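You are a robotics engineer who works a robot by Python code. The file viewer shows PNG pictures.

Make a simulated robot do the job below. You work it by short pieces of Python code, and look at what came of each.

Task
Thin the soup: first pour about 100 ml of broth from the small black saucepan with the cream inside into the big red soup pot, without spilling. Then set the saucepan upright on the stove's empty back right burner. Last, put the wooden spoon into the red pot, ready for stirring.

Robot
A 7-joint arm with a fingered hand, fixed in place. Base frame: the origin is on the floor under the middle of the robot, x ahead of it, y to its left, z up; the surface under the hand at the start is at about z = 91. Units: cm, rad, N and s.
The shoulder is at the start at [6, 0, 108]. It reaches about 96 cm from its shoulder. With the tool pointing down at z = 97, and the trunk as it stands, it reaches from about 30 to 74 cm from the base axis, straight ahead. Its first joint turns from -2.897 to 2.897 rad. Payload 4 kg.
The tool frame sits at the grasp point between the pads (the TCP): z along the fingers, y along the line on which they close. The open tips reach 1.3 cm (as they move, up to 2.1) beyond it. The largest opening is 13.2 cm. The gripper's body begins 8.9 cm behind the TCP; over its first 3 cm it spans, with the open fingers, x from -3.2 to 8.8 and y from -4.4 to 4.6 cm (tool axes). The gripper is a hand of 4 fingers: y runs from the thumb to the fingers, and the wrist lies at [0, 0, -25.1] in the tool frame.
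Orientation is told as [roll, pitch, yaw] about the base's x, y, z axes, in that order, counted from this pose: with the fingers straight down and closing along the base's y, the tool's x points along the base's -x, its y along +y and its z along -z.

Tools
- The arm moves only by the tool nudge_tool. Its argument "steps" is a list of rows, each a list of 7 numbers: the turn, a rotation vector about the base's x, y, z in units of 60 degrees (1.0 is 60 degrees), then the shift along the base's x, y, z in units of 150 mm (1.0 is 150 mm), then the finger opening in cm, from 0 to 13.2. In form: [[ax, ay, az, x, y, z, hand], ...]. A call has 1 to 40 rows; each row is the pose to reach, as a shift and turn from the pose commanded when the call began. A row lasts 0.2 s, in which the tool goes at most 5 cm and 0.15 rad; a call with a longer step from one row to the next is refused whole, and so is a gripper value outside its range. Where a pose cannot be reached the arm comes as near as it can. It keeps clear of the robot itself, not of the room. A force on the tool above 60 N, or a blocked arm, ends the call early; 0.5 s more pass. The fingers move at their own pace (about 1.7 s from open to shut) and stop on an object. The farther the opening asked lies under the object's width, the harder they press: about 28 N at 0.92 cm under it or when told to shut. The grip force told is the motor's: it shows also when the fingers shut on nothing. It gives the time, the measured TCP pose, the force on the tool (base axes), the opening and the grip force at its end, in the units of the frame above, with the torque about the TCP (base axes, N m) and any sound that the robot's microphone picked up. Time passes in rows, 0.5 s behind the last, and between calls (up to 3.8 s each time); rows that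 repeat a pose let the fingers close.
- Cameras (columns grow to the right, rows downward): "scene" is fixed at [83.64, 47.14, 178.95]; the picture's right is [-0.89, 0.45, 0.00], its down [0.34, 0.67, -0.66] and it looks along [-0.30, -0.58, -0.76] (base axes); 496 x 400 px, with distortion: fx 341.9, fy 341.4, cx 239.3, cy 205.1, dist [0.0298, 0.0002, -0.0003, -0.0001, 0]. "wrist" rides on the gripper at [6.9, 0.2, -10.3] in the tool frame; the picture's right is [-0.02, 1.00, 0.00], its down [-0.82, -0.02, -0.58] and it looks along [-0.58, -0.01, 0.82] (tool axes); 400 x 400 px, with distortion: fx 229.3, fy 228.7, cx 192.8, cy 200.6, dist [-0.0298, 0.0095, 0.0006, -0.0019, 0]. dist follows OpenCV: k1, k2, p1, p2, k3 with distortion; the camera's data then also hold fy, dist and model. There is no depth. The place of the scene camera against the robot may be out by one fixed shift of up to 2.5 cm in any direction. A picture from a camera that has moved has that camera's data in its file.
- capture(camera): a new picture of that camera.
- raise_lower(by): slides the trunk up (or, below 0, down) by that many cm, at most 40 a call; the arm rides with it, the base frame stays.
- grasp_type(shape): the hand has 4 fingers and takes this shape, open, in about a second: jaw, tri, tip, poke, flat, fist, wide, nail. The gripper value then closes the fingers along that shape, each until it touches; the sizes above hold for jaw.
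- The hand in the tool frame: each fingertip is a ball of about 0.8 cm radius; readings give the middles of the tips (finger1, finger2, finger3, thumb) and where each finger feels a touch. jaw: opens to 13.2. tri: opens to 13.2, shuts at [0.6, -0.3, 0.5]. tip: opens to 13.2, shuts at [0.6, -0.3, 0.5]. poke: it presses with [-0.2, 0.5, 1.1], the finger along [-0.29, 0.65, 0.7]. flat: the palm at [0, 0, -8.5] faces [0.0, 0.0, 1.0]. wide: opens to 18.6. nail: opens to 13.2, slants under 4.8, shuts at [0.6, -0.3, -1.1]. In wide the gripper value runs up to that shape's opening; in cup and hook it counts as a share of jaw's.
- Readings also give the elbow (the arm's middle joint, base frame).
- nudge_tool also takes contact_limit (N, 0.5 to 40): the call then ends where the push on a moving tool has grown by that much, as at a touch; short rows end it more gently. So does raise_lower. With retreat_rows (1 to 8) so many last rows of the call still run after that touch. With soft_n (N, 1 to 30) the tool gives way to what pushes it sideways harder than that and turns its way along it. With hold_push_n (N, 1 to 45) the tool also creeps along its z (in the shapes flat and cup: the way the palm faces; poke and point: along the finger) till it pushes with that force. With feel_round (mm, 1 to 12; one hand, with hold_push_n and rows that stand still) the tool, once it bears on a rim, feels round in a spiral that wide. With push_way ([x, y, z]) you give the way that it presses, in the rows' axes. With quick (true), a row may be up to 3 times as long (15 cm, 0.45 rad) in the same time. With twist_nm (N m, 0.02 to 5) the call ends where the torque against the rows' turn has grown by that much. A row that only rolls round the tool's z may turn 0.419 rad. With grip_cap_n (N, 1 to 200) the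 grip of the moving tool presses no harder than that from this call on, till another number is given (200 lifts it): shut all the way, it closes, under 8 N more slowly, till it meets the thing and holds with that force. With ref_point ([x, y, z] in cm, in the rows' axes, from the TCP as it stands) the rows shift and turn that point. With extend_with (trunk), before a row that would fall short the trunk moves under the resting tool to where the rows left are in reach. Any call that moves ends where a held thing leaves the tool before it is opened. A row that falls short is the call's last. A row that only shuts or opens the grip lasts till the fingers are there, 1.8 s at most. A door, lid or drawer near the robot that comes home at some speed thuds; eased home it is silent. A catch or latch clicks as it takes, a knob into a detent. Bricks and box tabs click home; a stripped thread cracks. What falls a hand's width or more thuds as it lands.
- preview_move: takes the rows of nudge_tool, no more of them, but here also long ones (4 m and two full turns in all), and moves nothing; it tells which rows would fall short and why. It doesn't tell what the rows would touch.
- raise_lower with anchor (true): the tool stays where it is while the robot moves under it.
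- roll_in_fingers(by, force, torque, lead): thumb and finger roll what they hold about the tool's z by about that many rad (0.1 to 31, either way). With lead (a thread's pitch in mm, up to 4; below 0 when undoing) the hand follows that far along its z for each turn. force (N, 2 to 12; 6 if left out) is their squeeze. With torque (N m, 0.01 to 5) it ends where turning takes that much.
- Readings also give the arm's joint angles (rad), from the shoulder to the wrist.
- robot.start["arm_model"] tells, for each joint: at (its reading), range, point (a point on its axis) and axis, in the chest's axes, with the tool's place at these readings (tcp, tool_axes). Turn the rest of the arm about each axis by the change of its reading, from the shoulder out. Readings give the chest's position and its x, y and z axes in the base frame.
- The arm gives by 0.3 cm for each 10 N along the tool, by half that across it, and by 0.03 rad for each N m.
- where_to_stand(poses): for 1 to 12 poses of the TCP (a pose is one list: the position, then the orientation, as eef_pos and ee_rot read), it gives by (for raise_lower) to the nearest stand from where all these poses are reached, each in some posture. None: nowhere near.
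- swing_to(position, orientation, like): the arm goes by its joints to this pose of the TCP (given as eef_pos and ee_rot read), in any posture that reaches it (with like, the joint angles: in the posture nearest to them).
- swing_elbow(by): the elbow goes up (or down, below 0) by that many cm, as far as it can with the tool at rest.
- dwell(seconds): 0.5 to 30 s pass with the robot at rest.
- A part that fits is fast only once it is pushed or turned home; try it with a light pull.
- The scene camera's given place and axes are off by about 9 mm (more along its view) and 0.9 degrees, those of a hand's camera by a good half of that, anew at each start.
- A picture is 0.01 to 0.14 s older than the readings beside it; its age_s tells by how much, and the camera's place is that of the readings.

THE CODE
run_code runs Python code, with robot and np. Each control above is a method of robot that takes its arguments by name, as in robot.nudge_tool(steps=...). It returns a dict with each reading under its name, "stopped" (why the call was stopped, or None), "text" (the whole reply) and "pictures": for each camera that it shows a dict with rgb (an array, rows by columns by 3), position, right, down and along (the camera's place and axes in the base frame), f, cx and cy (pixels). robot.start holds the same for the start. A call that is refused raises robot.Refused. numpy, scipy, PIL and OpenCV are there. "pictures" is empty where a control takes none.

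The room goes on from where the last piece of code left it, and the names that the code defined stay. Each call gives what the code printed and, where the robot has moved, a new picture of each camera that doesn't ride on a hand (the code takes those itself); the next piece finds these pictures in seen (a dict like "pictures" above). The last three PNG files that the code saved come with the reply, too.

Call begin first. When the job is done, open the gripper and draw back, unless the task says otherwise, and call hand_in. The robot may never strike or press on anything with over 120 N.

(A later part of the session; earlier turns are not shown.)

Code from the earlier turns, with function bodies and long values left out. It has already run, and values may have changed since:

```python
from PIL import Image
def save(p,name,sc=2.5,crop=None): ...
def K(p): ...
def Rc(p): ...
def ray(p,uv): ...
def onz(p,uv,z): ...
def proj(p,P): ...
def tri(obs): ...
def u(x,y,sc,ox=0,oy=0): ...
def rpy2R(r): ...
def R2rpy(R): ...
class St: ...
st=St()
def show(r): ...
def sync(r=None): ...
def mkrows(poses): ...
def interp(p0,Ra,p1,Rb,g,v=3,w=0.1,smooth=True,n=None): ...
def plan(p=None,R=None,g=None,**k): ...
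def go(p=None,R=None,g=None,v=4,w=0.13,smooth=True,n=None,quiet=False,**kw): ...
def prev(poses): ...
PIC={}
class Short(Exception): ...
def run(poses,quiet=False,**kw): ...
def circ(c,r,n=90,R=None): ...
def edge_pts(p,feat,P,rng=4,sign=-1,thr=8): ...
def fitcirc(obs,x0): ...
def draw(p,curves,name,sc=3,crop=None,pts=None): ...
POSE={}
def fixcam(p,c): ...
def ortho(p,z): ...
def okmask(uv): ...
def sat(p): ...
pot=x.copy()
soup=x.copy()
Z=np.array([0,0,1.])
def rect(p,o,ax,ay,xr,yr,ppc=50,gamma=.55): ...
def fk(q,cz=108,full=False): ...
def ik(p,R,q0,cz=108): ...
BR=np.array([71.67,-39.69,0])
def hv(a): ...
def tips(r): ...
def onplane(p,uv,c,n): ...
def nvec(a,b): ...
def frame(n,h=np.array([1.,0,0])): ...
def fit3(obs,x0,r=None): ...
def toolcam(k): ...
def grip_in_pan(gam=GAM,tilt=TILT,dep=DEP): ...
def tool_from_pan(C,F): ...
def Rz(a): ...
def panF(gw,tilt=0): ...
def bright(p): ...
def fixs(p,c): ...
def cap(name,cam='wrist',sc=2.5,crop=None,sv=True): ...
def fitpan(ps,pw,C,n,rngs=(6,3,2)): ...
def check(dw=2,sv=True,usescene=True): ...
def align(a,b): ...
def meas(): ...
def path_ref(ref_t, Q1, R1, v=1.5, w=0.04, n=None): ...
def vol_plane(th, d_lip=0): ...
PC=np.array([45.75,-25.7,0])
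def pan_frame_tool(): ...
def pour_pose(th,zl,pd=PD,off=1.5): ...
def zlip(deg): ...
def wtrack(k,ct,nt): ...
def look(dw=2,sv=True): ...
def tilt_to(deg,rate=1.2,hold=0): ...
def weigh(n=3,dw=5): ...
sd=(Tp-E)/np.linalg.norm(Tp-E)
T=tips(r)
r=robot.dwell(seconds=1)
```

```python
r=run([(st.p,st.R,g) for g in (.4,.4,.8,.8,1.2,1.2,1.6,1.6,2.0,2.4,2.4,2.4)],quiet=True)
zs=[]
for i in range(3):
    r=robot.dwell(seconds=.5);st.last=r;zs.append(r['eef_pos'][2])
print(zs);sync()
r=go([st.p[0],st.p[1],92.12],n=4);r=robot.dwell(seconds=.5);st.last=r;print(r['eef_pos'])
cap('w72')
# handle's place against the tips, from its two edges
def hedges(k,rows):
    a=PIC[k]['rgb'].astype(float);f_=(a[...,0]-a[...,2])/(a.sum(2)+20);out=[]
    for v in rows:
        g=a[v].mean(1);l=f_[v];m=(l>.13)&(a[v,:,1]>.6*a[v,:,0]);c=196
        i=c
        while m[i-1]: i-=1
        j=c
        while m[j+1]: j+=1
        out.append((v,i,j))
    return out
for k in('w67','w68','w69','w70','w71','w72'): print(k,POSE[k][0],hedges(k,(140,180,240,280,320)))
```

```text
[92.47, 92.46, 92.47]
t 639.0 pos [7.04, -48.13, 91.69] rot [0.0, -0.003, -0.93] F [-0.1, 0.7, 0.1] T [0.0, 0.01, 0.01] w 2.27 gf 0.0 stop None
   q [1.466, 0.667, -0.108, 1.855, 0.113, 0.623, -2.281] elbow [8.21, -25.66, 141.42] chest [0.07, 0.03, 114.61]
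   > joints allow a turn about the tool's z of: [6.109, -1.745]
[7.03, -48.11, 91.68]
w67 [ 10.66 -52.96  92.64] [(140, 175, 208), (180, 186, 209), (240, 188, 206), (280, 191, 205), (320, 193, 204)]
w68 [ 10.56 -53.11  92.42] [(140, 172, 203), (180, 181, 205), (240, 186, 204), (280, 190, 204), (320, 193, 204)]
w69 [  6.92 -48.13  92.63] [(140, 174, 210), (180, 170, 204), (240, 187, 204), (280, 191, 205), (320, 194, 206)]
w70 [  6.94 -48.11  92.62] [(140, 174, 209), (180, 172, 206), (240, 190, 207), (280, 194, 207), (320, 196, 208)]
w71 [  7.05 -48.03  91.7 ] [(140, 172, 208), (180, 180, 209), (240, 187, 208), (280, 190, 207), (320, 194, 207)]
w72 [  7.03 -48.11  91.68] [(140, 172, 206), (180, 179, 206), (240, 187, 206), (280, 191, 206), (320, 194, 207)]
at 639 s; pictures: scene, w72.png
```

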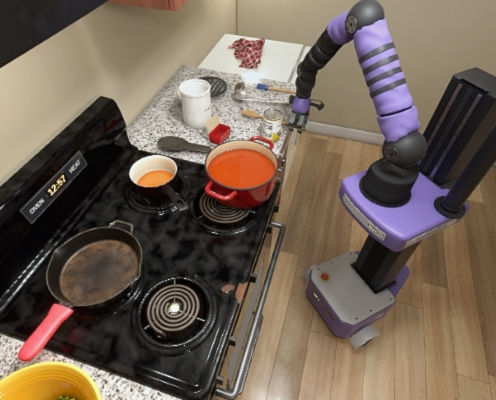

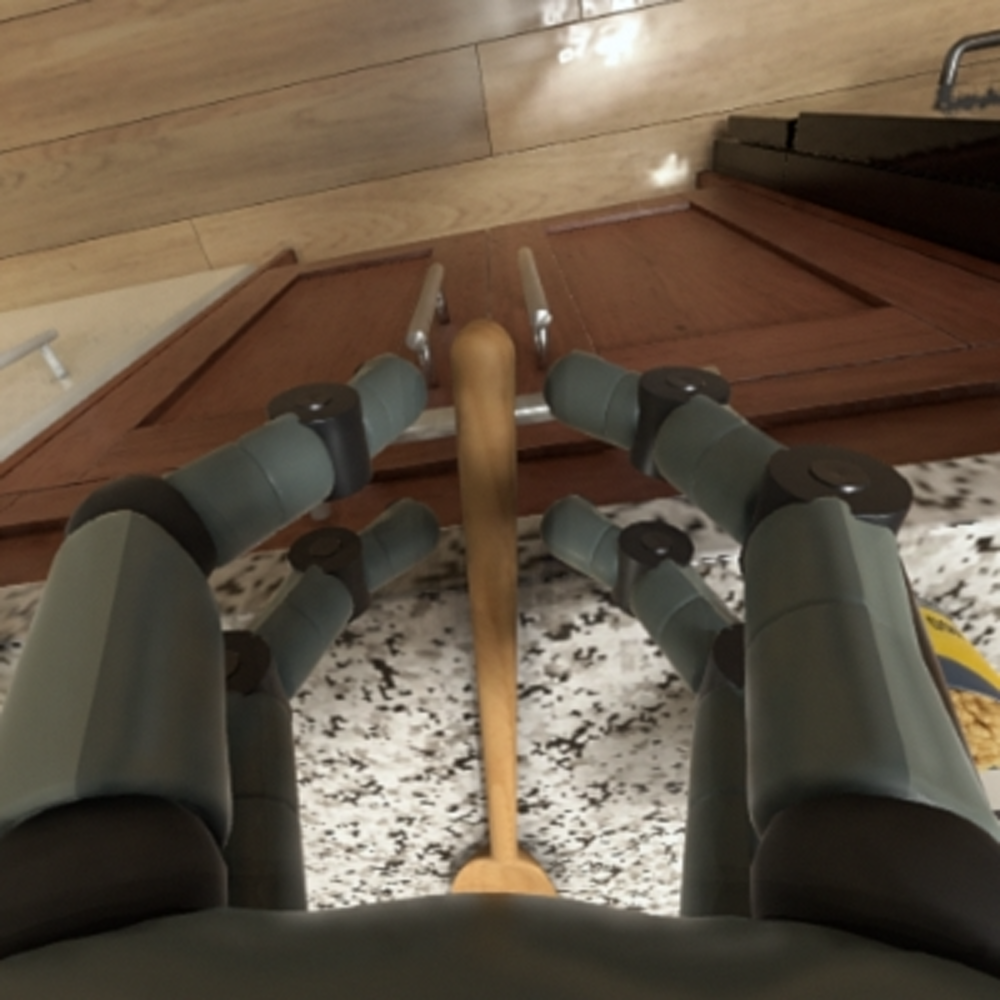

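```python
sync()
r=go(st.p+.42*Z,n=4,quiet=True);r=robot.dwell(seconds=.5);st.last=r;print(r['eef_pos'])
cap('w73',sv=False)
if abs(r['eef_pos'][2]-92.1)<.13:
    r=run([(st.p,st.R,g) for g in (1.8,1.4,1.0,.5,0,0,0,0)],grip_cap_n=9);print(r['fingertips'])
    r=robot.dwell(seconds=2);st.last=r;show(r)
    cap('w74')
```

```text
[6.87, -47.9, 92.15]
t 643.7 pos [6.87, -47.89, 92.14] rot [0.0, -0.003, -0.93] F [0.4, -0.4, 0.1] T [0.02, 0.05, 0.01] w 1.37 gf 8.6 stop None
   q [1.468, 0.658, -0.108, 1.857, 0.11, 0.63, -2.281] elbow [8.27, -25.43, 141.6] chest [0.07, 0.03, 114.61]
   > mean force: [-0.1, 0.03, -0.09]
   > touch: [[1.72, 0.53, 0.36], [-2.01, 0.59, 0.49], [-1.76, -0.62, 0.33], [1.85, -0.7, 0.51]]
   > joints allow a turn about the tool's z of: [6.109, -1.745]
[[1.82, 1.07, 0.36], [-1.85, 1.22, 0.46], [-1.75, -1.27, 0.41], [1.81, -1.29, 0.4]]
t 645.7 pos [6.87, -47.89, 92.14] rot [0.0, -0.003, -0.93] F [0.7, 0.0, -0.3] T [-0.03, 0.06, -0.01] w 1.37 gf 8.9 stop None
   q [1.468, 0.658, -0.108, 1.857, 0.11, 0.63, -2.281] elbow [8.27, -25.43, 141.6] chest [0.07, 0.03, 114.61]
   > mean force: [-0.15, 0.1, -0.09]
   > touch: [[1.85, 0.49, 0.42], [-1.93, 0.55, 0.53], [-1.77, -0.6, 0.34], [1.92, -0.73, 0.53]]
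at 646 s; pictures: scene, w74.png
```

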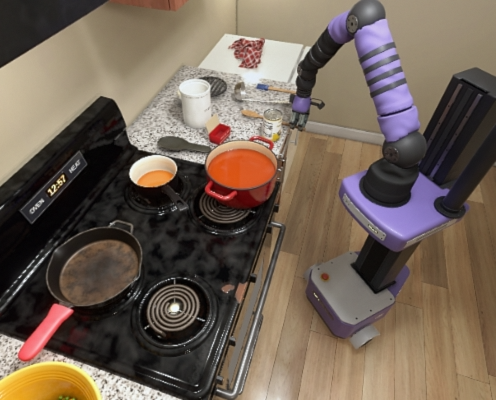

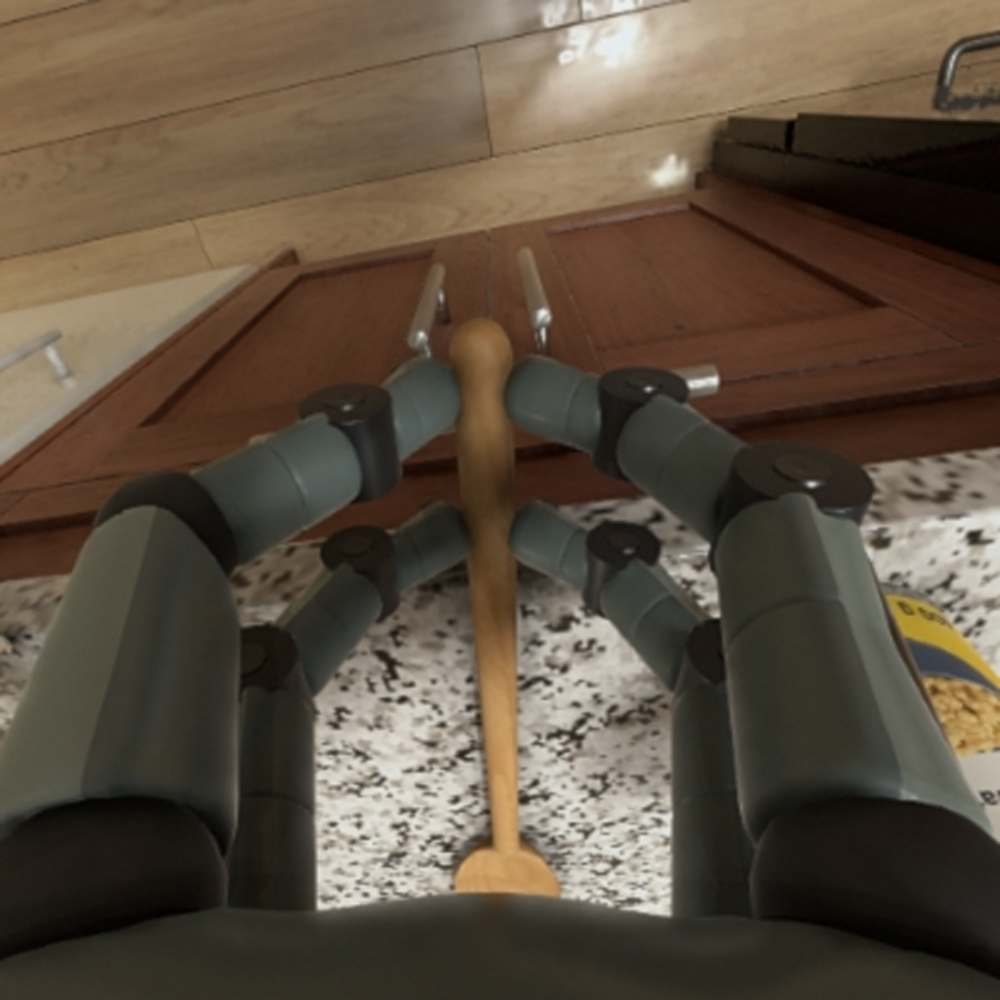

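```python
r=go(st.p+2*Z,n=8)
a=cap('w75',sv=False)
r=robot.dwell(seconds=4);st.last=r;show(r);b=cap('w76',sv=False)
r=robot.dwell(seconds=4);st.last=r;show(r);c=cap('w77',sv=False)
Image.fromarray(np.hstack([draw(PIC[k],[],None,4,(155,115,245,370)) for k in('w74','w75','w76','w77')])).save('a.png')
```

```text
t 647.5 pos [7.0, -48.0, 94.24] rot [-0.002, -0.001, -0.93] F [-0.3, 0.9, -0.2] T [0.05, 0.03, 0.02] w 1.36 gf 8.8 stop None
   q [1.463, 0.618, -0.113, 1.85, 0.101, 0.677, -2.274] elbow [8.02, -24.27, 142.65] chest [0.07, 0.03, 114.61]
   > touch: [[1.82, 0.51, 0.36], [-1.81, 0.59, 0.48], [-1.87, -0.61, 0.55], [1.95, -0.69, 0.44]]
   > joints allow a turn about the tool's z of: [6.109, -1.745]
t 651.5 pos [7.0, -47.99, 94.22] rot [0.0, -0.001, -0.93] F [-0.1, -0.9, -0.4] T [0.05, 0.07, -0.01] w 1.37 gf 9.1 stop None
   q [1.463, 0.62, -0.113, 1.85, 0.103, 0.677, -2.274] elbow [8.02, -24.27, 142.65] chest [0.07, 0.03, 114.61]
   > mean force: [-0.12, 0.13, -0.52]
   > touch: [[1.71, 0.46, 0.39], [-1.92, 0.6, 0.51], [-1.8, -0.56, 0.53], [1.93, -0.7, 0.41]]
t 655.5 pos [7.0, -47.99, 94.22] rot [0.0, -0.001, -0.93] F [-0.2, -0.4, 0.3] T [0.05, 0.05, -0.02] w 1.39 gf 9.1 stop None
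   q [1.463, 0.62, -0.113, 1.85, 0.101, 0.677, -2.274] elbow [8.02, -24.27, 142.65] chest [0.07, 0.03, 114.61]
   > mean force: [0.04, 0.08, -0.29]
   > touch: [[1.88, 0.56, 0.38], [-1.9, 0.58, 0.46], [-1.7, -0.59, 0.28], [1.78, -0.59, 0.44]]
at 656 s; pictures: scene, a.png
```

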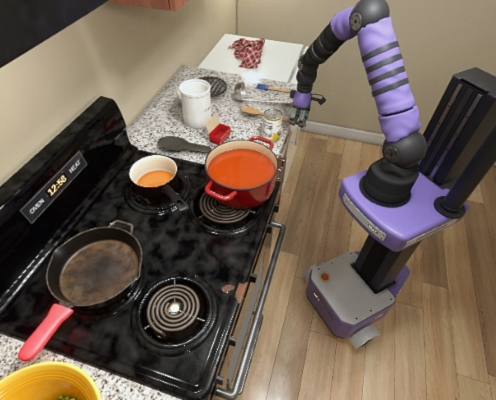

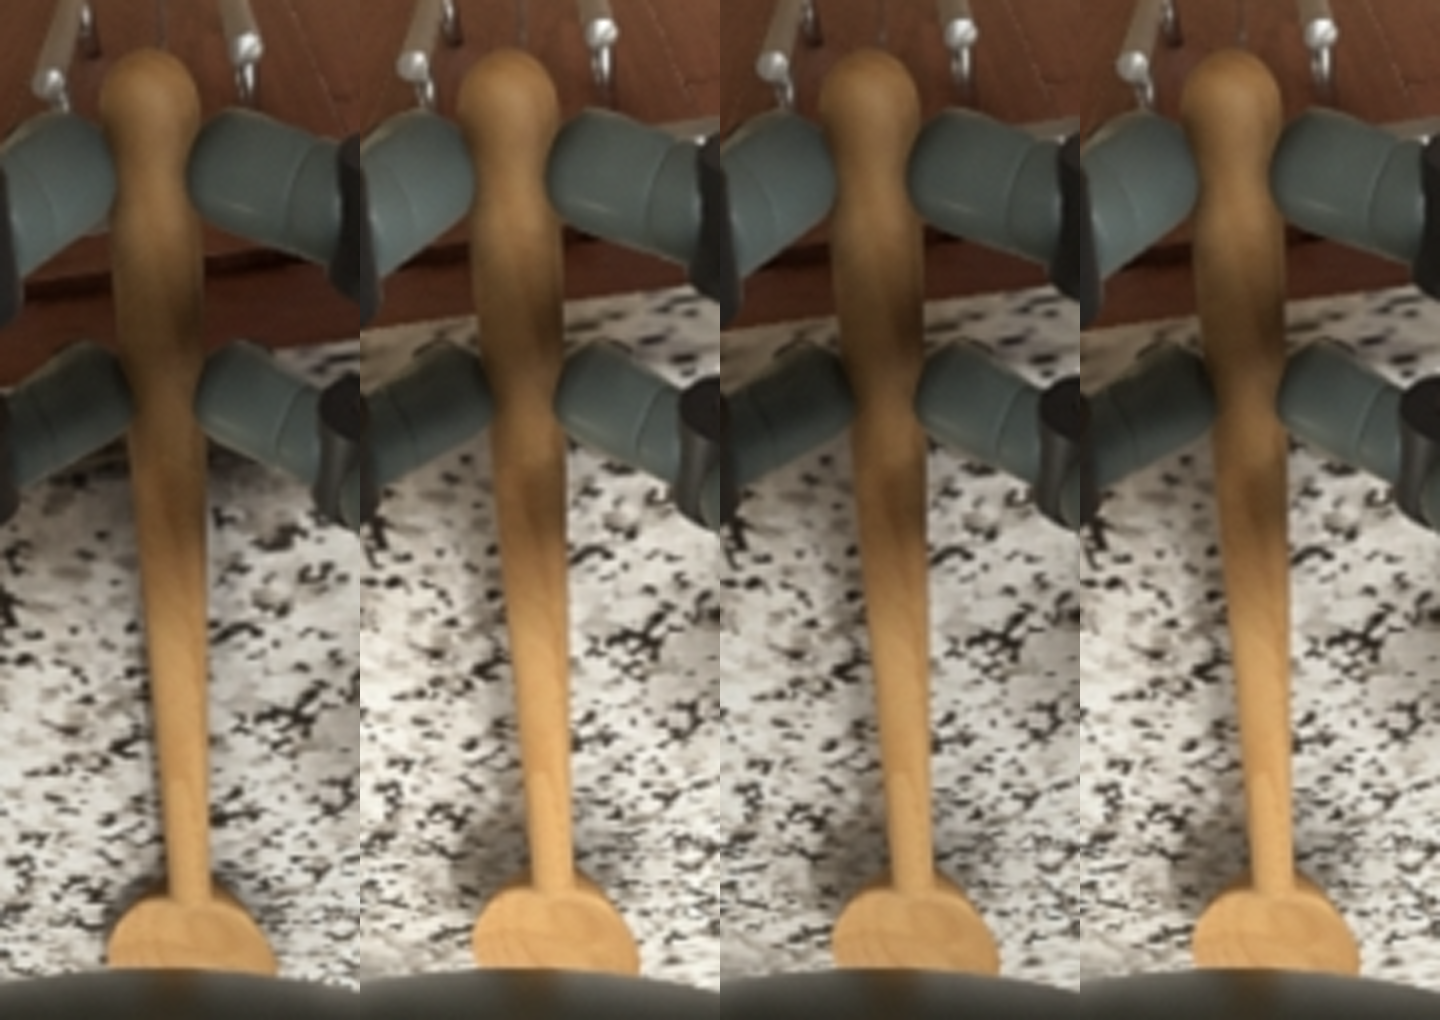

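```python
print('crock top',tri([(PIC['w8'],u(604,783,2.5)),(PIC['s0'],u(584,260,3))]))
tip_t=np.array([-26.8,.3,.9])
SH=np.radians(-70)
def spoon_R(deg): return rpy2R([0,np.radians(deg-1.2),SH-.012])
def spoon_pose(r_,z,deg):
    R=spoon_R(deg);return PC+r_*hv(SH)+z*Z-R@tip_t,R
q=np.array(st.last['joint angles'])
for a in((7,116,0),(6.5,104,36),(6.5,94,36),(8,94,28.5)):
    P,R=spoon_pose(*a);q,e=ik(P,R,q,114.6);print(a,P,q,round(e,2))
go([st.p[0],st.p[1],116],v=2)
P,R=spoon_pose(6.5,115,0)
pl=plan(P,R,v=2,w=.05);prev(pl);run(pl)
cap('w78',sv=False)
pl=path_ref(tip_t,PC+6.5*hv(SH)+103.5*Z,spoon_R(36),v=1.2,w=.04);prev(pl);run(pl)
r=robot.dwell(seconds=2);st.last=r;show(r)
cap('w79');cap('s79','scene',7,(180,90,330,230))
```

```text
crock top (array([ 42.86, -72.43, 106.63]), [array([-0.2,  1.8]), array([0.3, 0.8])])
(7, 116, 0) [ 38.99  -7.07 116.34] [ 0.88 -0.06  0.65  2.05  0.02  1.13 -0.58] 0.0
(6.5, 104, 36) [ 40.58 -11.62 120.03] [ 1.05  0.35  0.62  1.63  0.23  1.65 -0.78] 0.0
(6.5, 94, 36) [ 40.58 -11.62 110.03] [ 1.03  0.46  0.6   1.8   0.18  1.39 -0.83] 0.0
(8, 94, 28.5) [ 40.46 -11.23 107.09] [ 0.99  0.42  0.59  1.91  0.13  1.21 -0.81] 0.0
t 659.2 pos [7.09, -48.2, 116.1] rot [0.0, -0.001, -0.93] F [-0.4, -0.1, -0.9] T [0.07, 0.05, -0.03] w 1.39 gf 9.0 stop None
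   q [1.438, 0.333, -0.141, 1.573, 0.047, 1.237, -2.227] elbow [7.39, -15.42, 148.15] chest [0.07, 0.03, 114.61]
   > touch: [[1.79, 0.58, 0.4], [-1.9, 0.64, 0.54], [-1.84, -0.59, 0.34], [1.88, -0.66, 0.43]]
   > joints allow a turn about the tool's z of: [6.109, -0.873]
every row is in reach
fingertips at the last pose, as now bent (base frame): [[39.3, -4.5, 115.0], [40.6, -7.8, 115.0], [38.4, -8.6, 115.0], [37.0, -5.3, 115.0]]
t 667.7 pos [38.81, -6.49, 115.48] rot [0.0, -0.016, -1.235] F [-0.1, 0.4, -0.5] T [0.06, 0.03, -0.01] w 1.38 gf 9.3 stop None
   q [0.73, -0.056, 0.524, 2.077, 0.016, 1.105, -0.548] elbow [8.21, 0.94, 151.85] chest [0.07, 0.04, 114.61]
   > touch: [[1.76, 0.63, 0.36], [-1.87, 0.63, 0.48], [-1.79, -0.58, 0.52], [1.88, -0.7, 0.38]]
   > joints allow a turn about the tool's z of: [3.491, -2.443]
every row is in reach
fingertips at the last pose, as now bent (base frame): [[41.1, -9.6, 120.3], [42.1, -12.3, 118.3], [40.0, -13.1, 118.3], [38.8, -10.4, 120.3]]
t 672.6 pos [40.59, -11.5, 119.59] rot [-0.004, 0.606, -1.233] F [-0.9, 0.8, -1.3] T [0.07, 0.03, 0.0] w 1.39 gf 9.5 stop None
   q [0.927, 0.328, 0.461, 1.648, 0.269, 1.648, -0.833] elbow [16.53, -11.11, 148.88] chest [0.09, 0.03, 114.61]
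   > touch: [[1.88, 0.52, 0.38], [-1.91, 0.57, 0.53], [-1.8, -0.7, 0.5], [1.96, -0.65, 0.35]]
   > joints allow a turn about the tool's z of: [4.014, -3.491]
t 674.6 pos [40.67, -11.51, 119.63] rot [-0.004, 0.606, -1.233] F [-0.5, -0.6, -1.0] T [0.03, 0.0, 0.02] w 1.39 gf 9.0 stop None
   q [0.927, 0.328, 0.461, 1.646, 0.267, 1.649, -0.833] elbow [16.54, -11.08, 148.8] chest [0.08, 0.04, 114.61]
   > mean force: [-0.17, 0.0, -0.32]
   > touch: [[1.82, 0.52, 0.44], [-1.87, 0.58, 0.61], [-1.77, -0.58, 0.49], [1.81, -0.7, 0.44]]
at 675 s; pictures: scene, w79.png, s79.png
```

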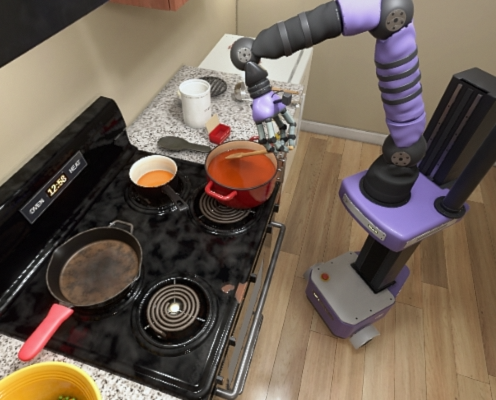

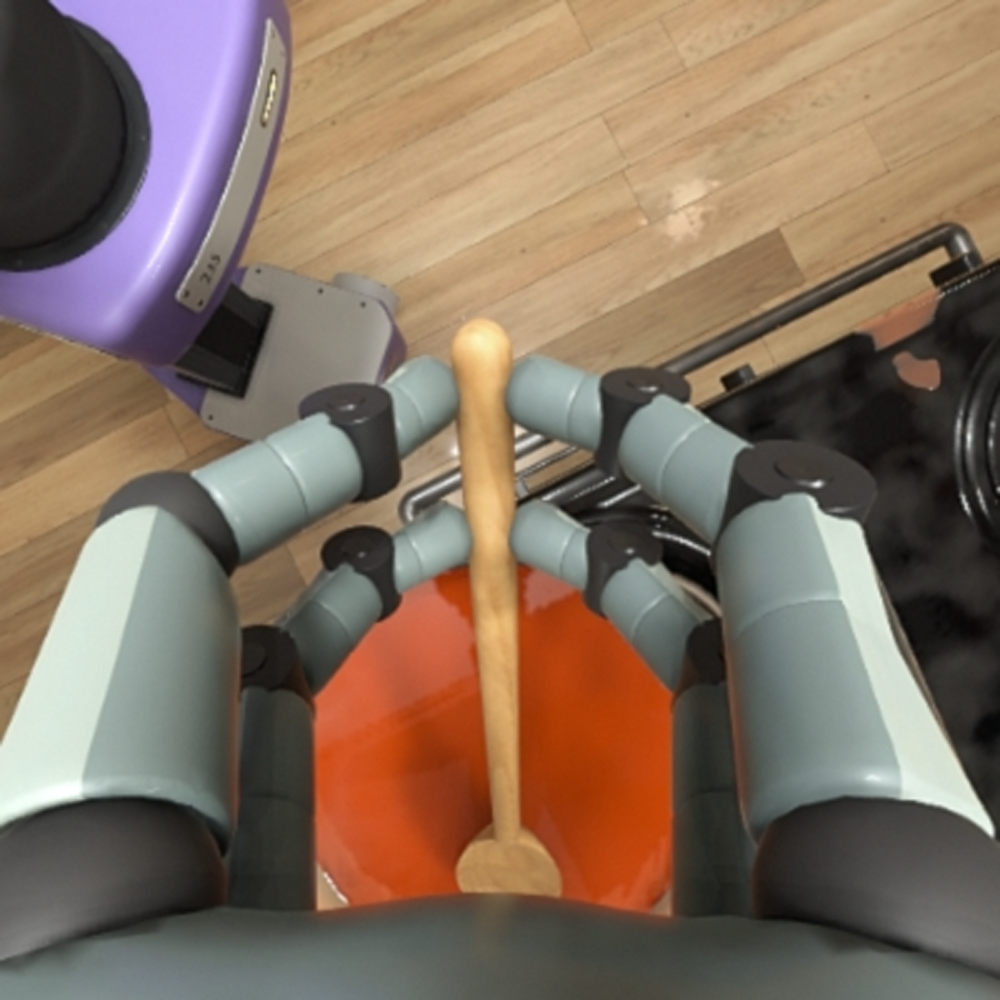

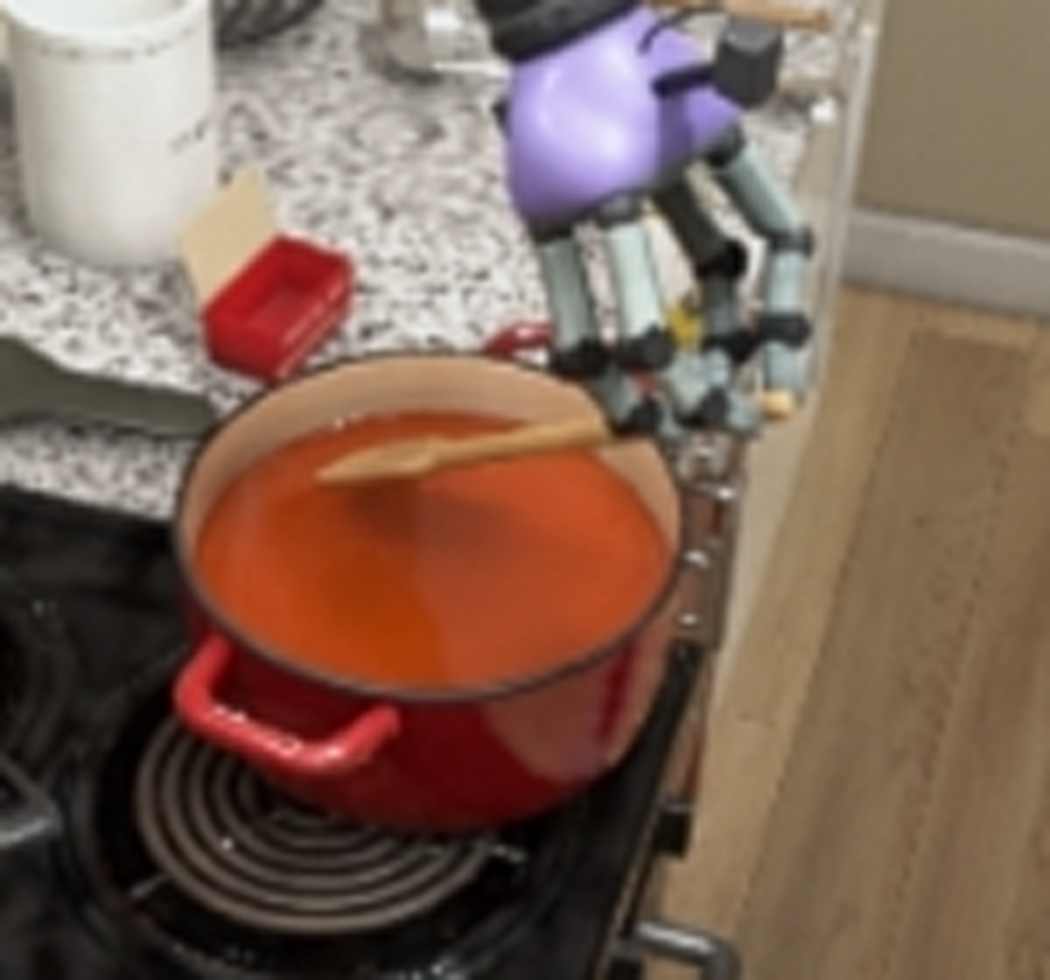

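```python
P,R=meas();print('tip predicted px',proj(PIC['s79'],P+R@tip_t),'seen',u(318,478,7,180,90))
def sp_state(tag):
    r=robot.dwell(seconds=1);st.last=r;P,R=meas();t=P+R@tip_t;g=P+R@np.array([0,-.05,.45])
    rt=(t-PC)@hv(SH);rg=(g-PC)@hv(SH);zr=t[2]+(g[2]-t[2])*(rt+11.85)/(rt-rg);ang=np.arctan2(g[2]-t[2],rt-rg)
    print(tag,'tip r,z',round(rt,2),round(t[2],2),'side',round((t-PC)@hv(SH+np.pi/2),2),'ang',np.degrees(ang).round(1),'gap at rim',round((zr-104.4)*np.cos(ang)-.58-.2,2),'F',r['mean force'],'Ty',round(np.array(r['ft_torque'])@R[:,1],3),'touch z',[None if x is None else x[2] for x in r['touch']])
    return r
sp_state('air')
run(path_ref(tip_t,PC+7.0*hv(SH)+98*Z,spoon_R(34),v=.5,w=.02),quiet=True);sp_state('in')
run(path_ref(tip_t,PC+7.6*hv(SH)+95.4*Z,spoon_R(30),v=.4,w=.02),quiet=True);sp_state('low')
cap('w80');cap('s80','scene',7,(180,90,330,230))
```

```text
tip predicted px [227.38 156.6 ] seen (225.0, 157.85714285714286)
air tip r,z 6.44 103.62 side 0.13 ang 35.7 gap at rim 9.26 F [0.15, -0.03, -0.55] Ty 0.037 touch z [0.4, 0.45, 0.46, 0.41]
in tip r,z 6.87 97.99 side 0.08 ang 33.8 gap at rim 4.33 F [-0.12, 0.1, -0.3] Ty 0.003 touch z [0.46, 0.48, 0.48, 0.42]
low tip r,z 7.53 95.51 side -0.03 ang 29.9 gap at rim 1.17 F [-0.05, -0.02, -0.57] Ty 0.004 touch z [0.37, 0.5, 0.51, 0.5]
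at 684 s; pictures: scene, w80.png, s80.png
```

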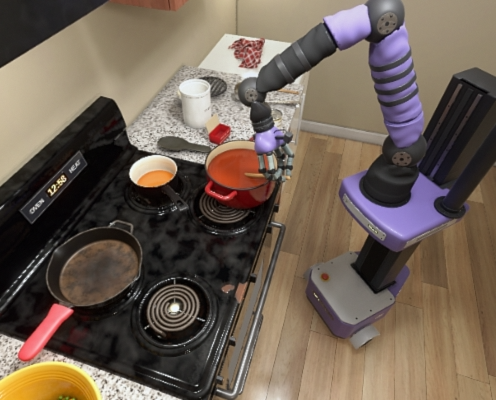

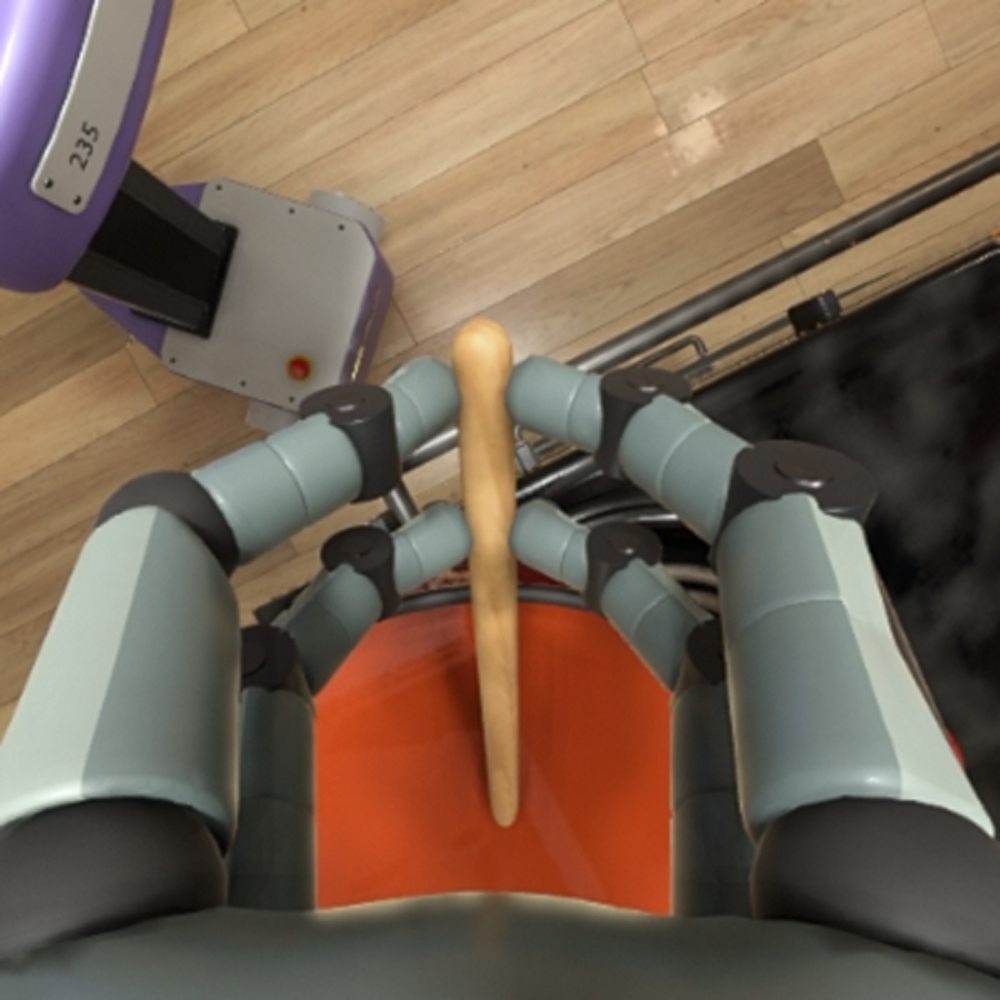

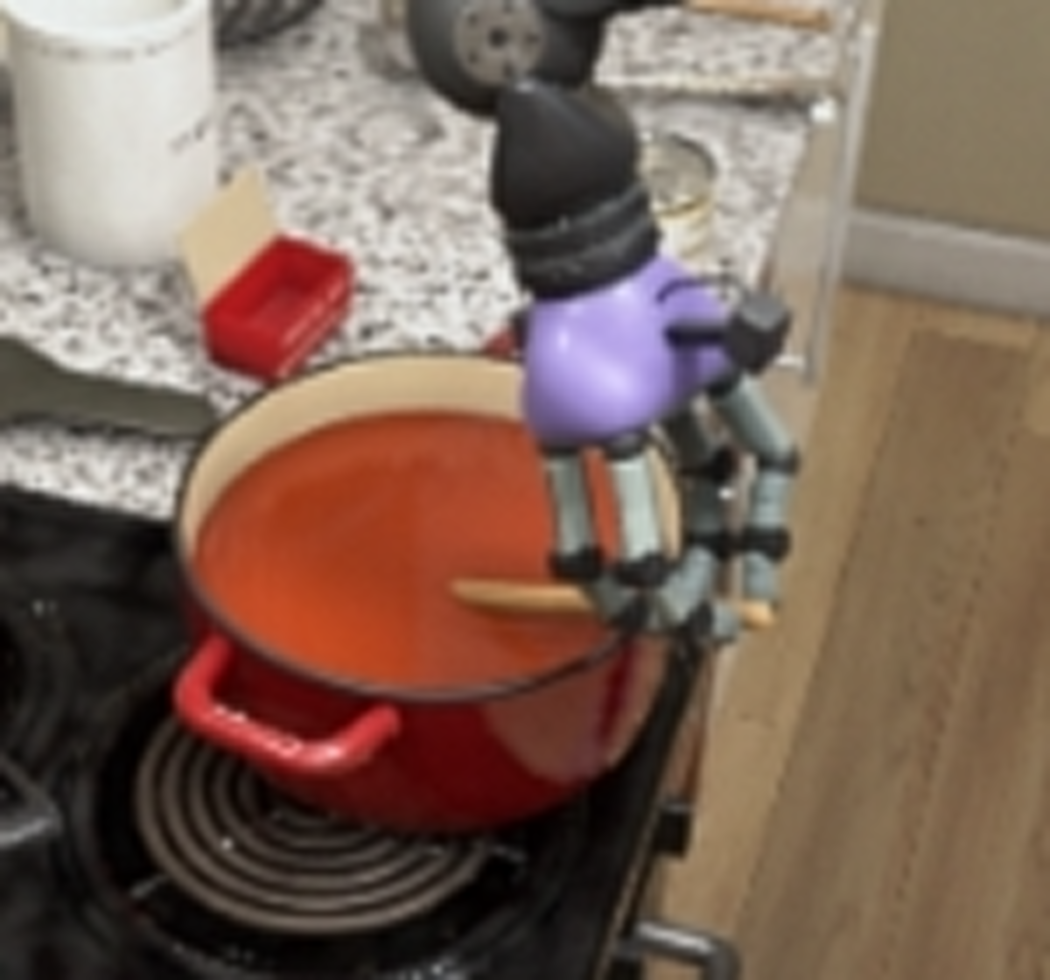

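```python
for i in range(8):
    go(st.p-.25*Z,n=2,quiet=True);r=sp_state(i)
    if r['mean force'][2]>.3 or np.array(r['ft_torque'])@st.R[:,1]<-.05: break
cap('w81')
```

```text
0 tip r,z 7.47 95.11 side 0.05 ang 29.9 gap at rim 0.79 F [0.21, -0.11, -0.18] Ty 0.0 touch z [0.41, 0.54, 0.52, 0.57]
1 tip r,z 7.66 94.95 side 0.13 ang 29.9 gap at rim 0.75 F [0.07, -0.14, -0.18] Ty -0.012 touch z [0.38, 0.46, 0.54, 0.46]
2 tip r,z 7.56 94.76 side -0.03 ang 29.8 gap at rim 0.49 F [0.37, 0.02, 0.56] Ty 0.003 touch z [0.44, 0.52, 0.47, 0.47]
at 689 s; pictures: scene, w81.png
```

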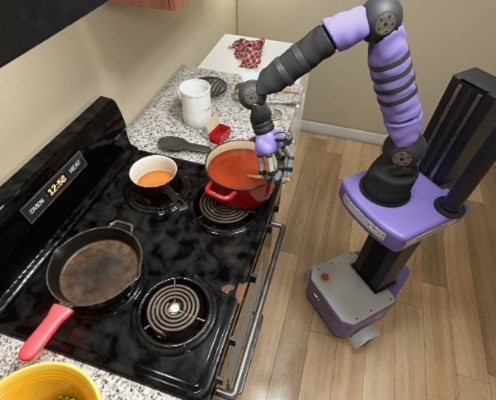

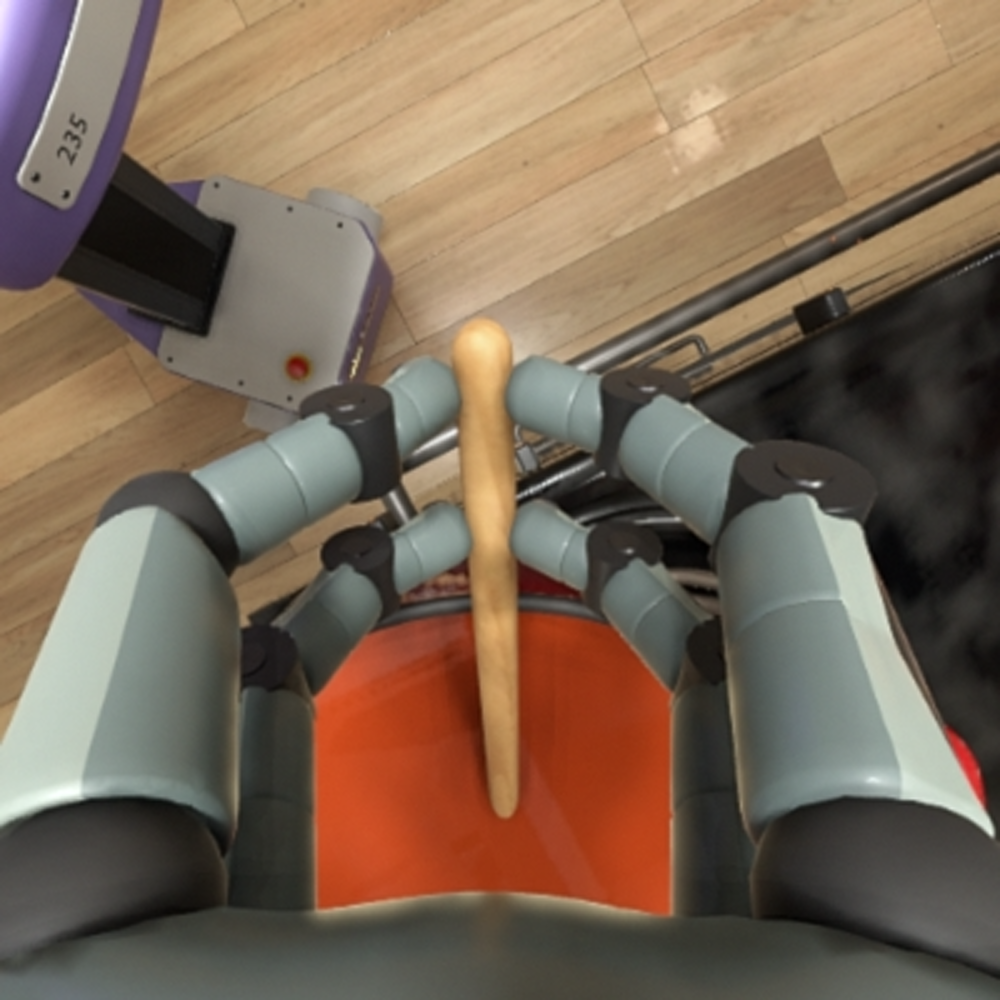

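```python
r=robot.dwell(seconds=4);st.last=r;show(r)
if r['mean force'][2]<.1:
    go(st.p-.25*Z,n=2,quiet=True);r=sp_state('more')
r=run([(st.p,st.R,g) for g in (.6,1.0,1.0,1.4,1.4,1.8,1.8,2.4,3,3.6,3.6,3.6)])
r=robot.dwell(seconds=2);st.last=r;show(r)
cap('w82');cap('s82','scene',7,(180,90,330,230))
```

```text
t 692.9 pos [40.43, -11.15, 108.47] rot [0.0, 0.503, -1.235] F [0.0, 0.3, 0.2] T [-0.03, 0.0, 0.02] w 1.4 gf 8.7 stop None
   q [0.878, 0.384, 0.433, 1.885, 0.199, 1.276, -0.876] elbow [18.18, -12.29, 148.06] chest [0.07, 0.04, 114.61]
   > mean force: [-0.01, 0.01, 0.86]
   > touch: [[1.76, 0.5, 0.46], [-1.87, 0.62, 0.52], [-1.78, -0.58, 0.42], [1.92, -0.7, 0.52]]
t 696.3 pos [40.43, -11.14, 108.45] rot [0.0, 0.503, -1.235] F [0.0, 1.5, 0.9] T [0.0, 0.02, -0.01] w 3.63 gf 0.0 stop None
   q [0.878, 0.384, 0.433, 1.885, 0.201, 1.276, -0.876] elbow [18.28, -12.19, 147.89] chest [0.08, 0.04, 114.61]
   > mean force: [0.01, -0.08, 0.33]
   > joints allow a turn about the tool's z of: [4.189, -3.491]
t 698.3 pos [40.43, -11.14, 108.45] rot [0.0, 0.503, -1.235] F [-0.1, -0.3, -0.2] T [-0.01, 0.05, -0.01] w 3.63 gf 0.1 stop None
   q [0.878, 0.384, 0.433, 1.885, 0.201, 1.276, -0.876] elbow [18.28, -12.19, 147.89] chest [0.08, 0.04, 114.61]
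   > mean force: [-0.09, 0.18, 0.2]
at 698 s; pictures: scene, w82.png, s82.png
```

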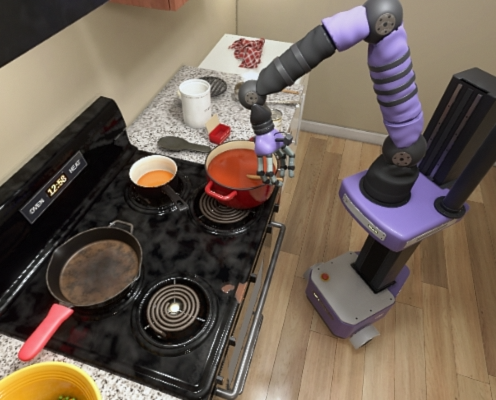

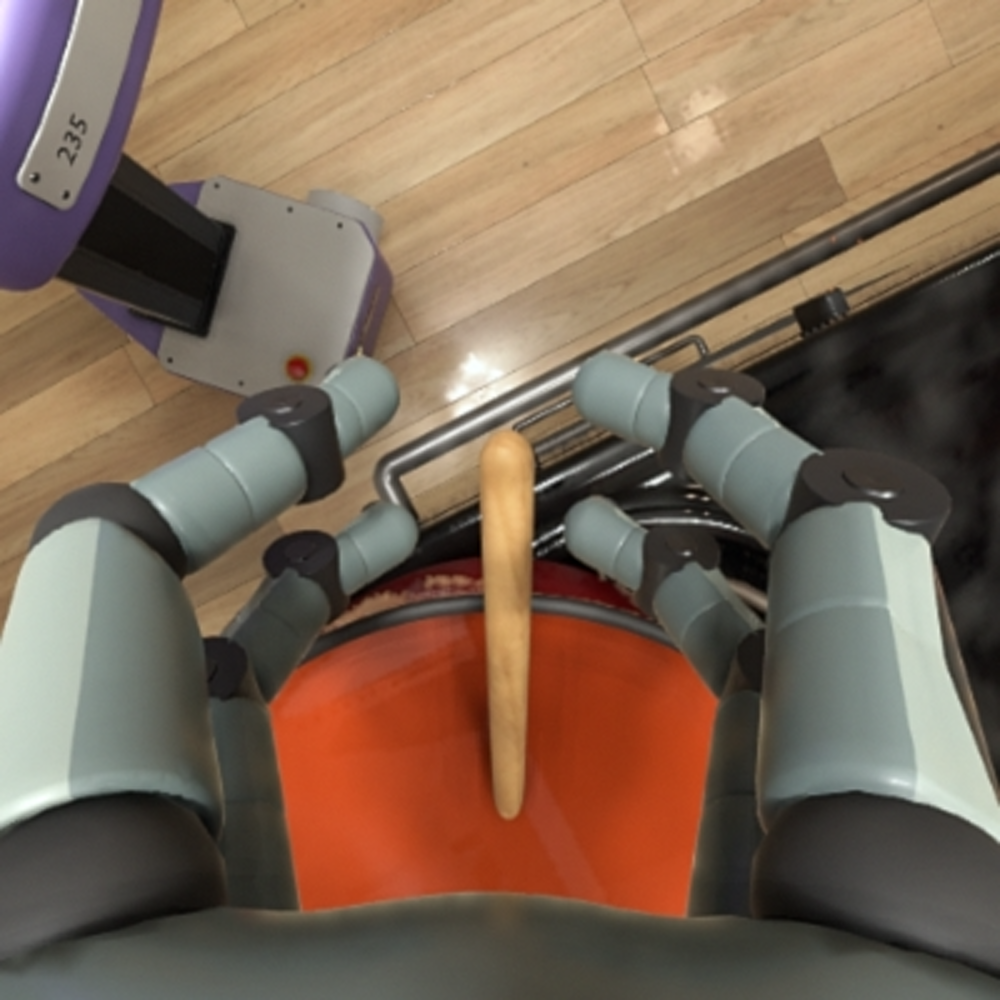

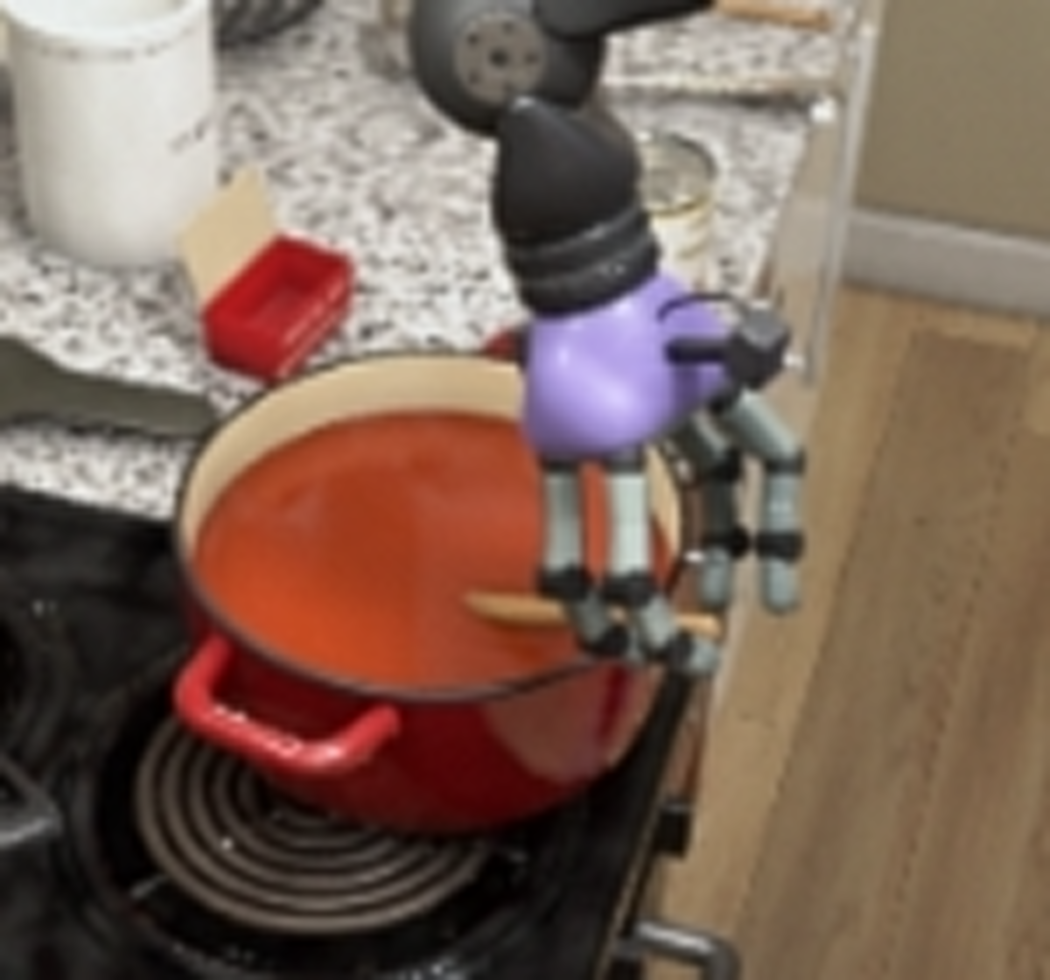

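```python
r=go(st.p-9*st.R[:,2],v=1.5,quiet=True)
go([34,-16,127],rpy2R([0,0.05,-.6]),g=13.2,v=2.5,quiet=True,grip_cap_n=200)
r=robot.dwell(seconds=2);st.last=r
a=cap('w83',sv=False)
for i in range(3): r=robot.dwell(seconds=4);st.last=r
show(r)
b=cap('w84',sc=2.2);sfin=cap('s84','scene',3)
Image.fromarray(np.hstack([draw(PIC[k],[],None,4.5,(120,50,320,240)) for k in('s0','s84')])).save('cmp.png')
print('spoon end px',[np.abs(a['rgb'].astype(int)-b['rgb']).mean()])
x=np.array([soup[0],soup[1],101.4,11.32])
a_=b['rgb'].astype(float);uv,_=edge_pts(b,255*(a_[...,0]-a_[...,1])/(a_[...,0]+20),circ(x[:3],x[3]),4,thr=12);uv=uv[okmask(uv)]
draw(b,[circ(pot[:3],pot[3],60),circ(BR+100.7*Z,7.72,30)],'w84.png',2.2)
```

```text
t 716.6 pos [33.93, -15.98, 127.11] rot [-0.005, 0.054, -0.601] F [0.4, -0.5, 0.1] T [0.02, 0.0, -0.01] w 13.23 gf 0.0 stop None
   q [0.967, -0.101, 0.407, 1.766, 0.037, 1.522, -1.536] elbow [6.95, 1.06, 151.98] chest [0.07, 0.04, 114.61]
   > mean force: [-0.05, -0.1, -0.02]
spoon end px [np.float64(4.435708333333333)]
at 717 s; pictures: scene, s84.png, cmp.png, w84.png
```

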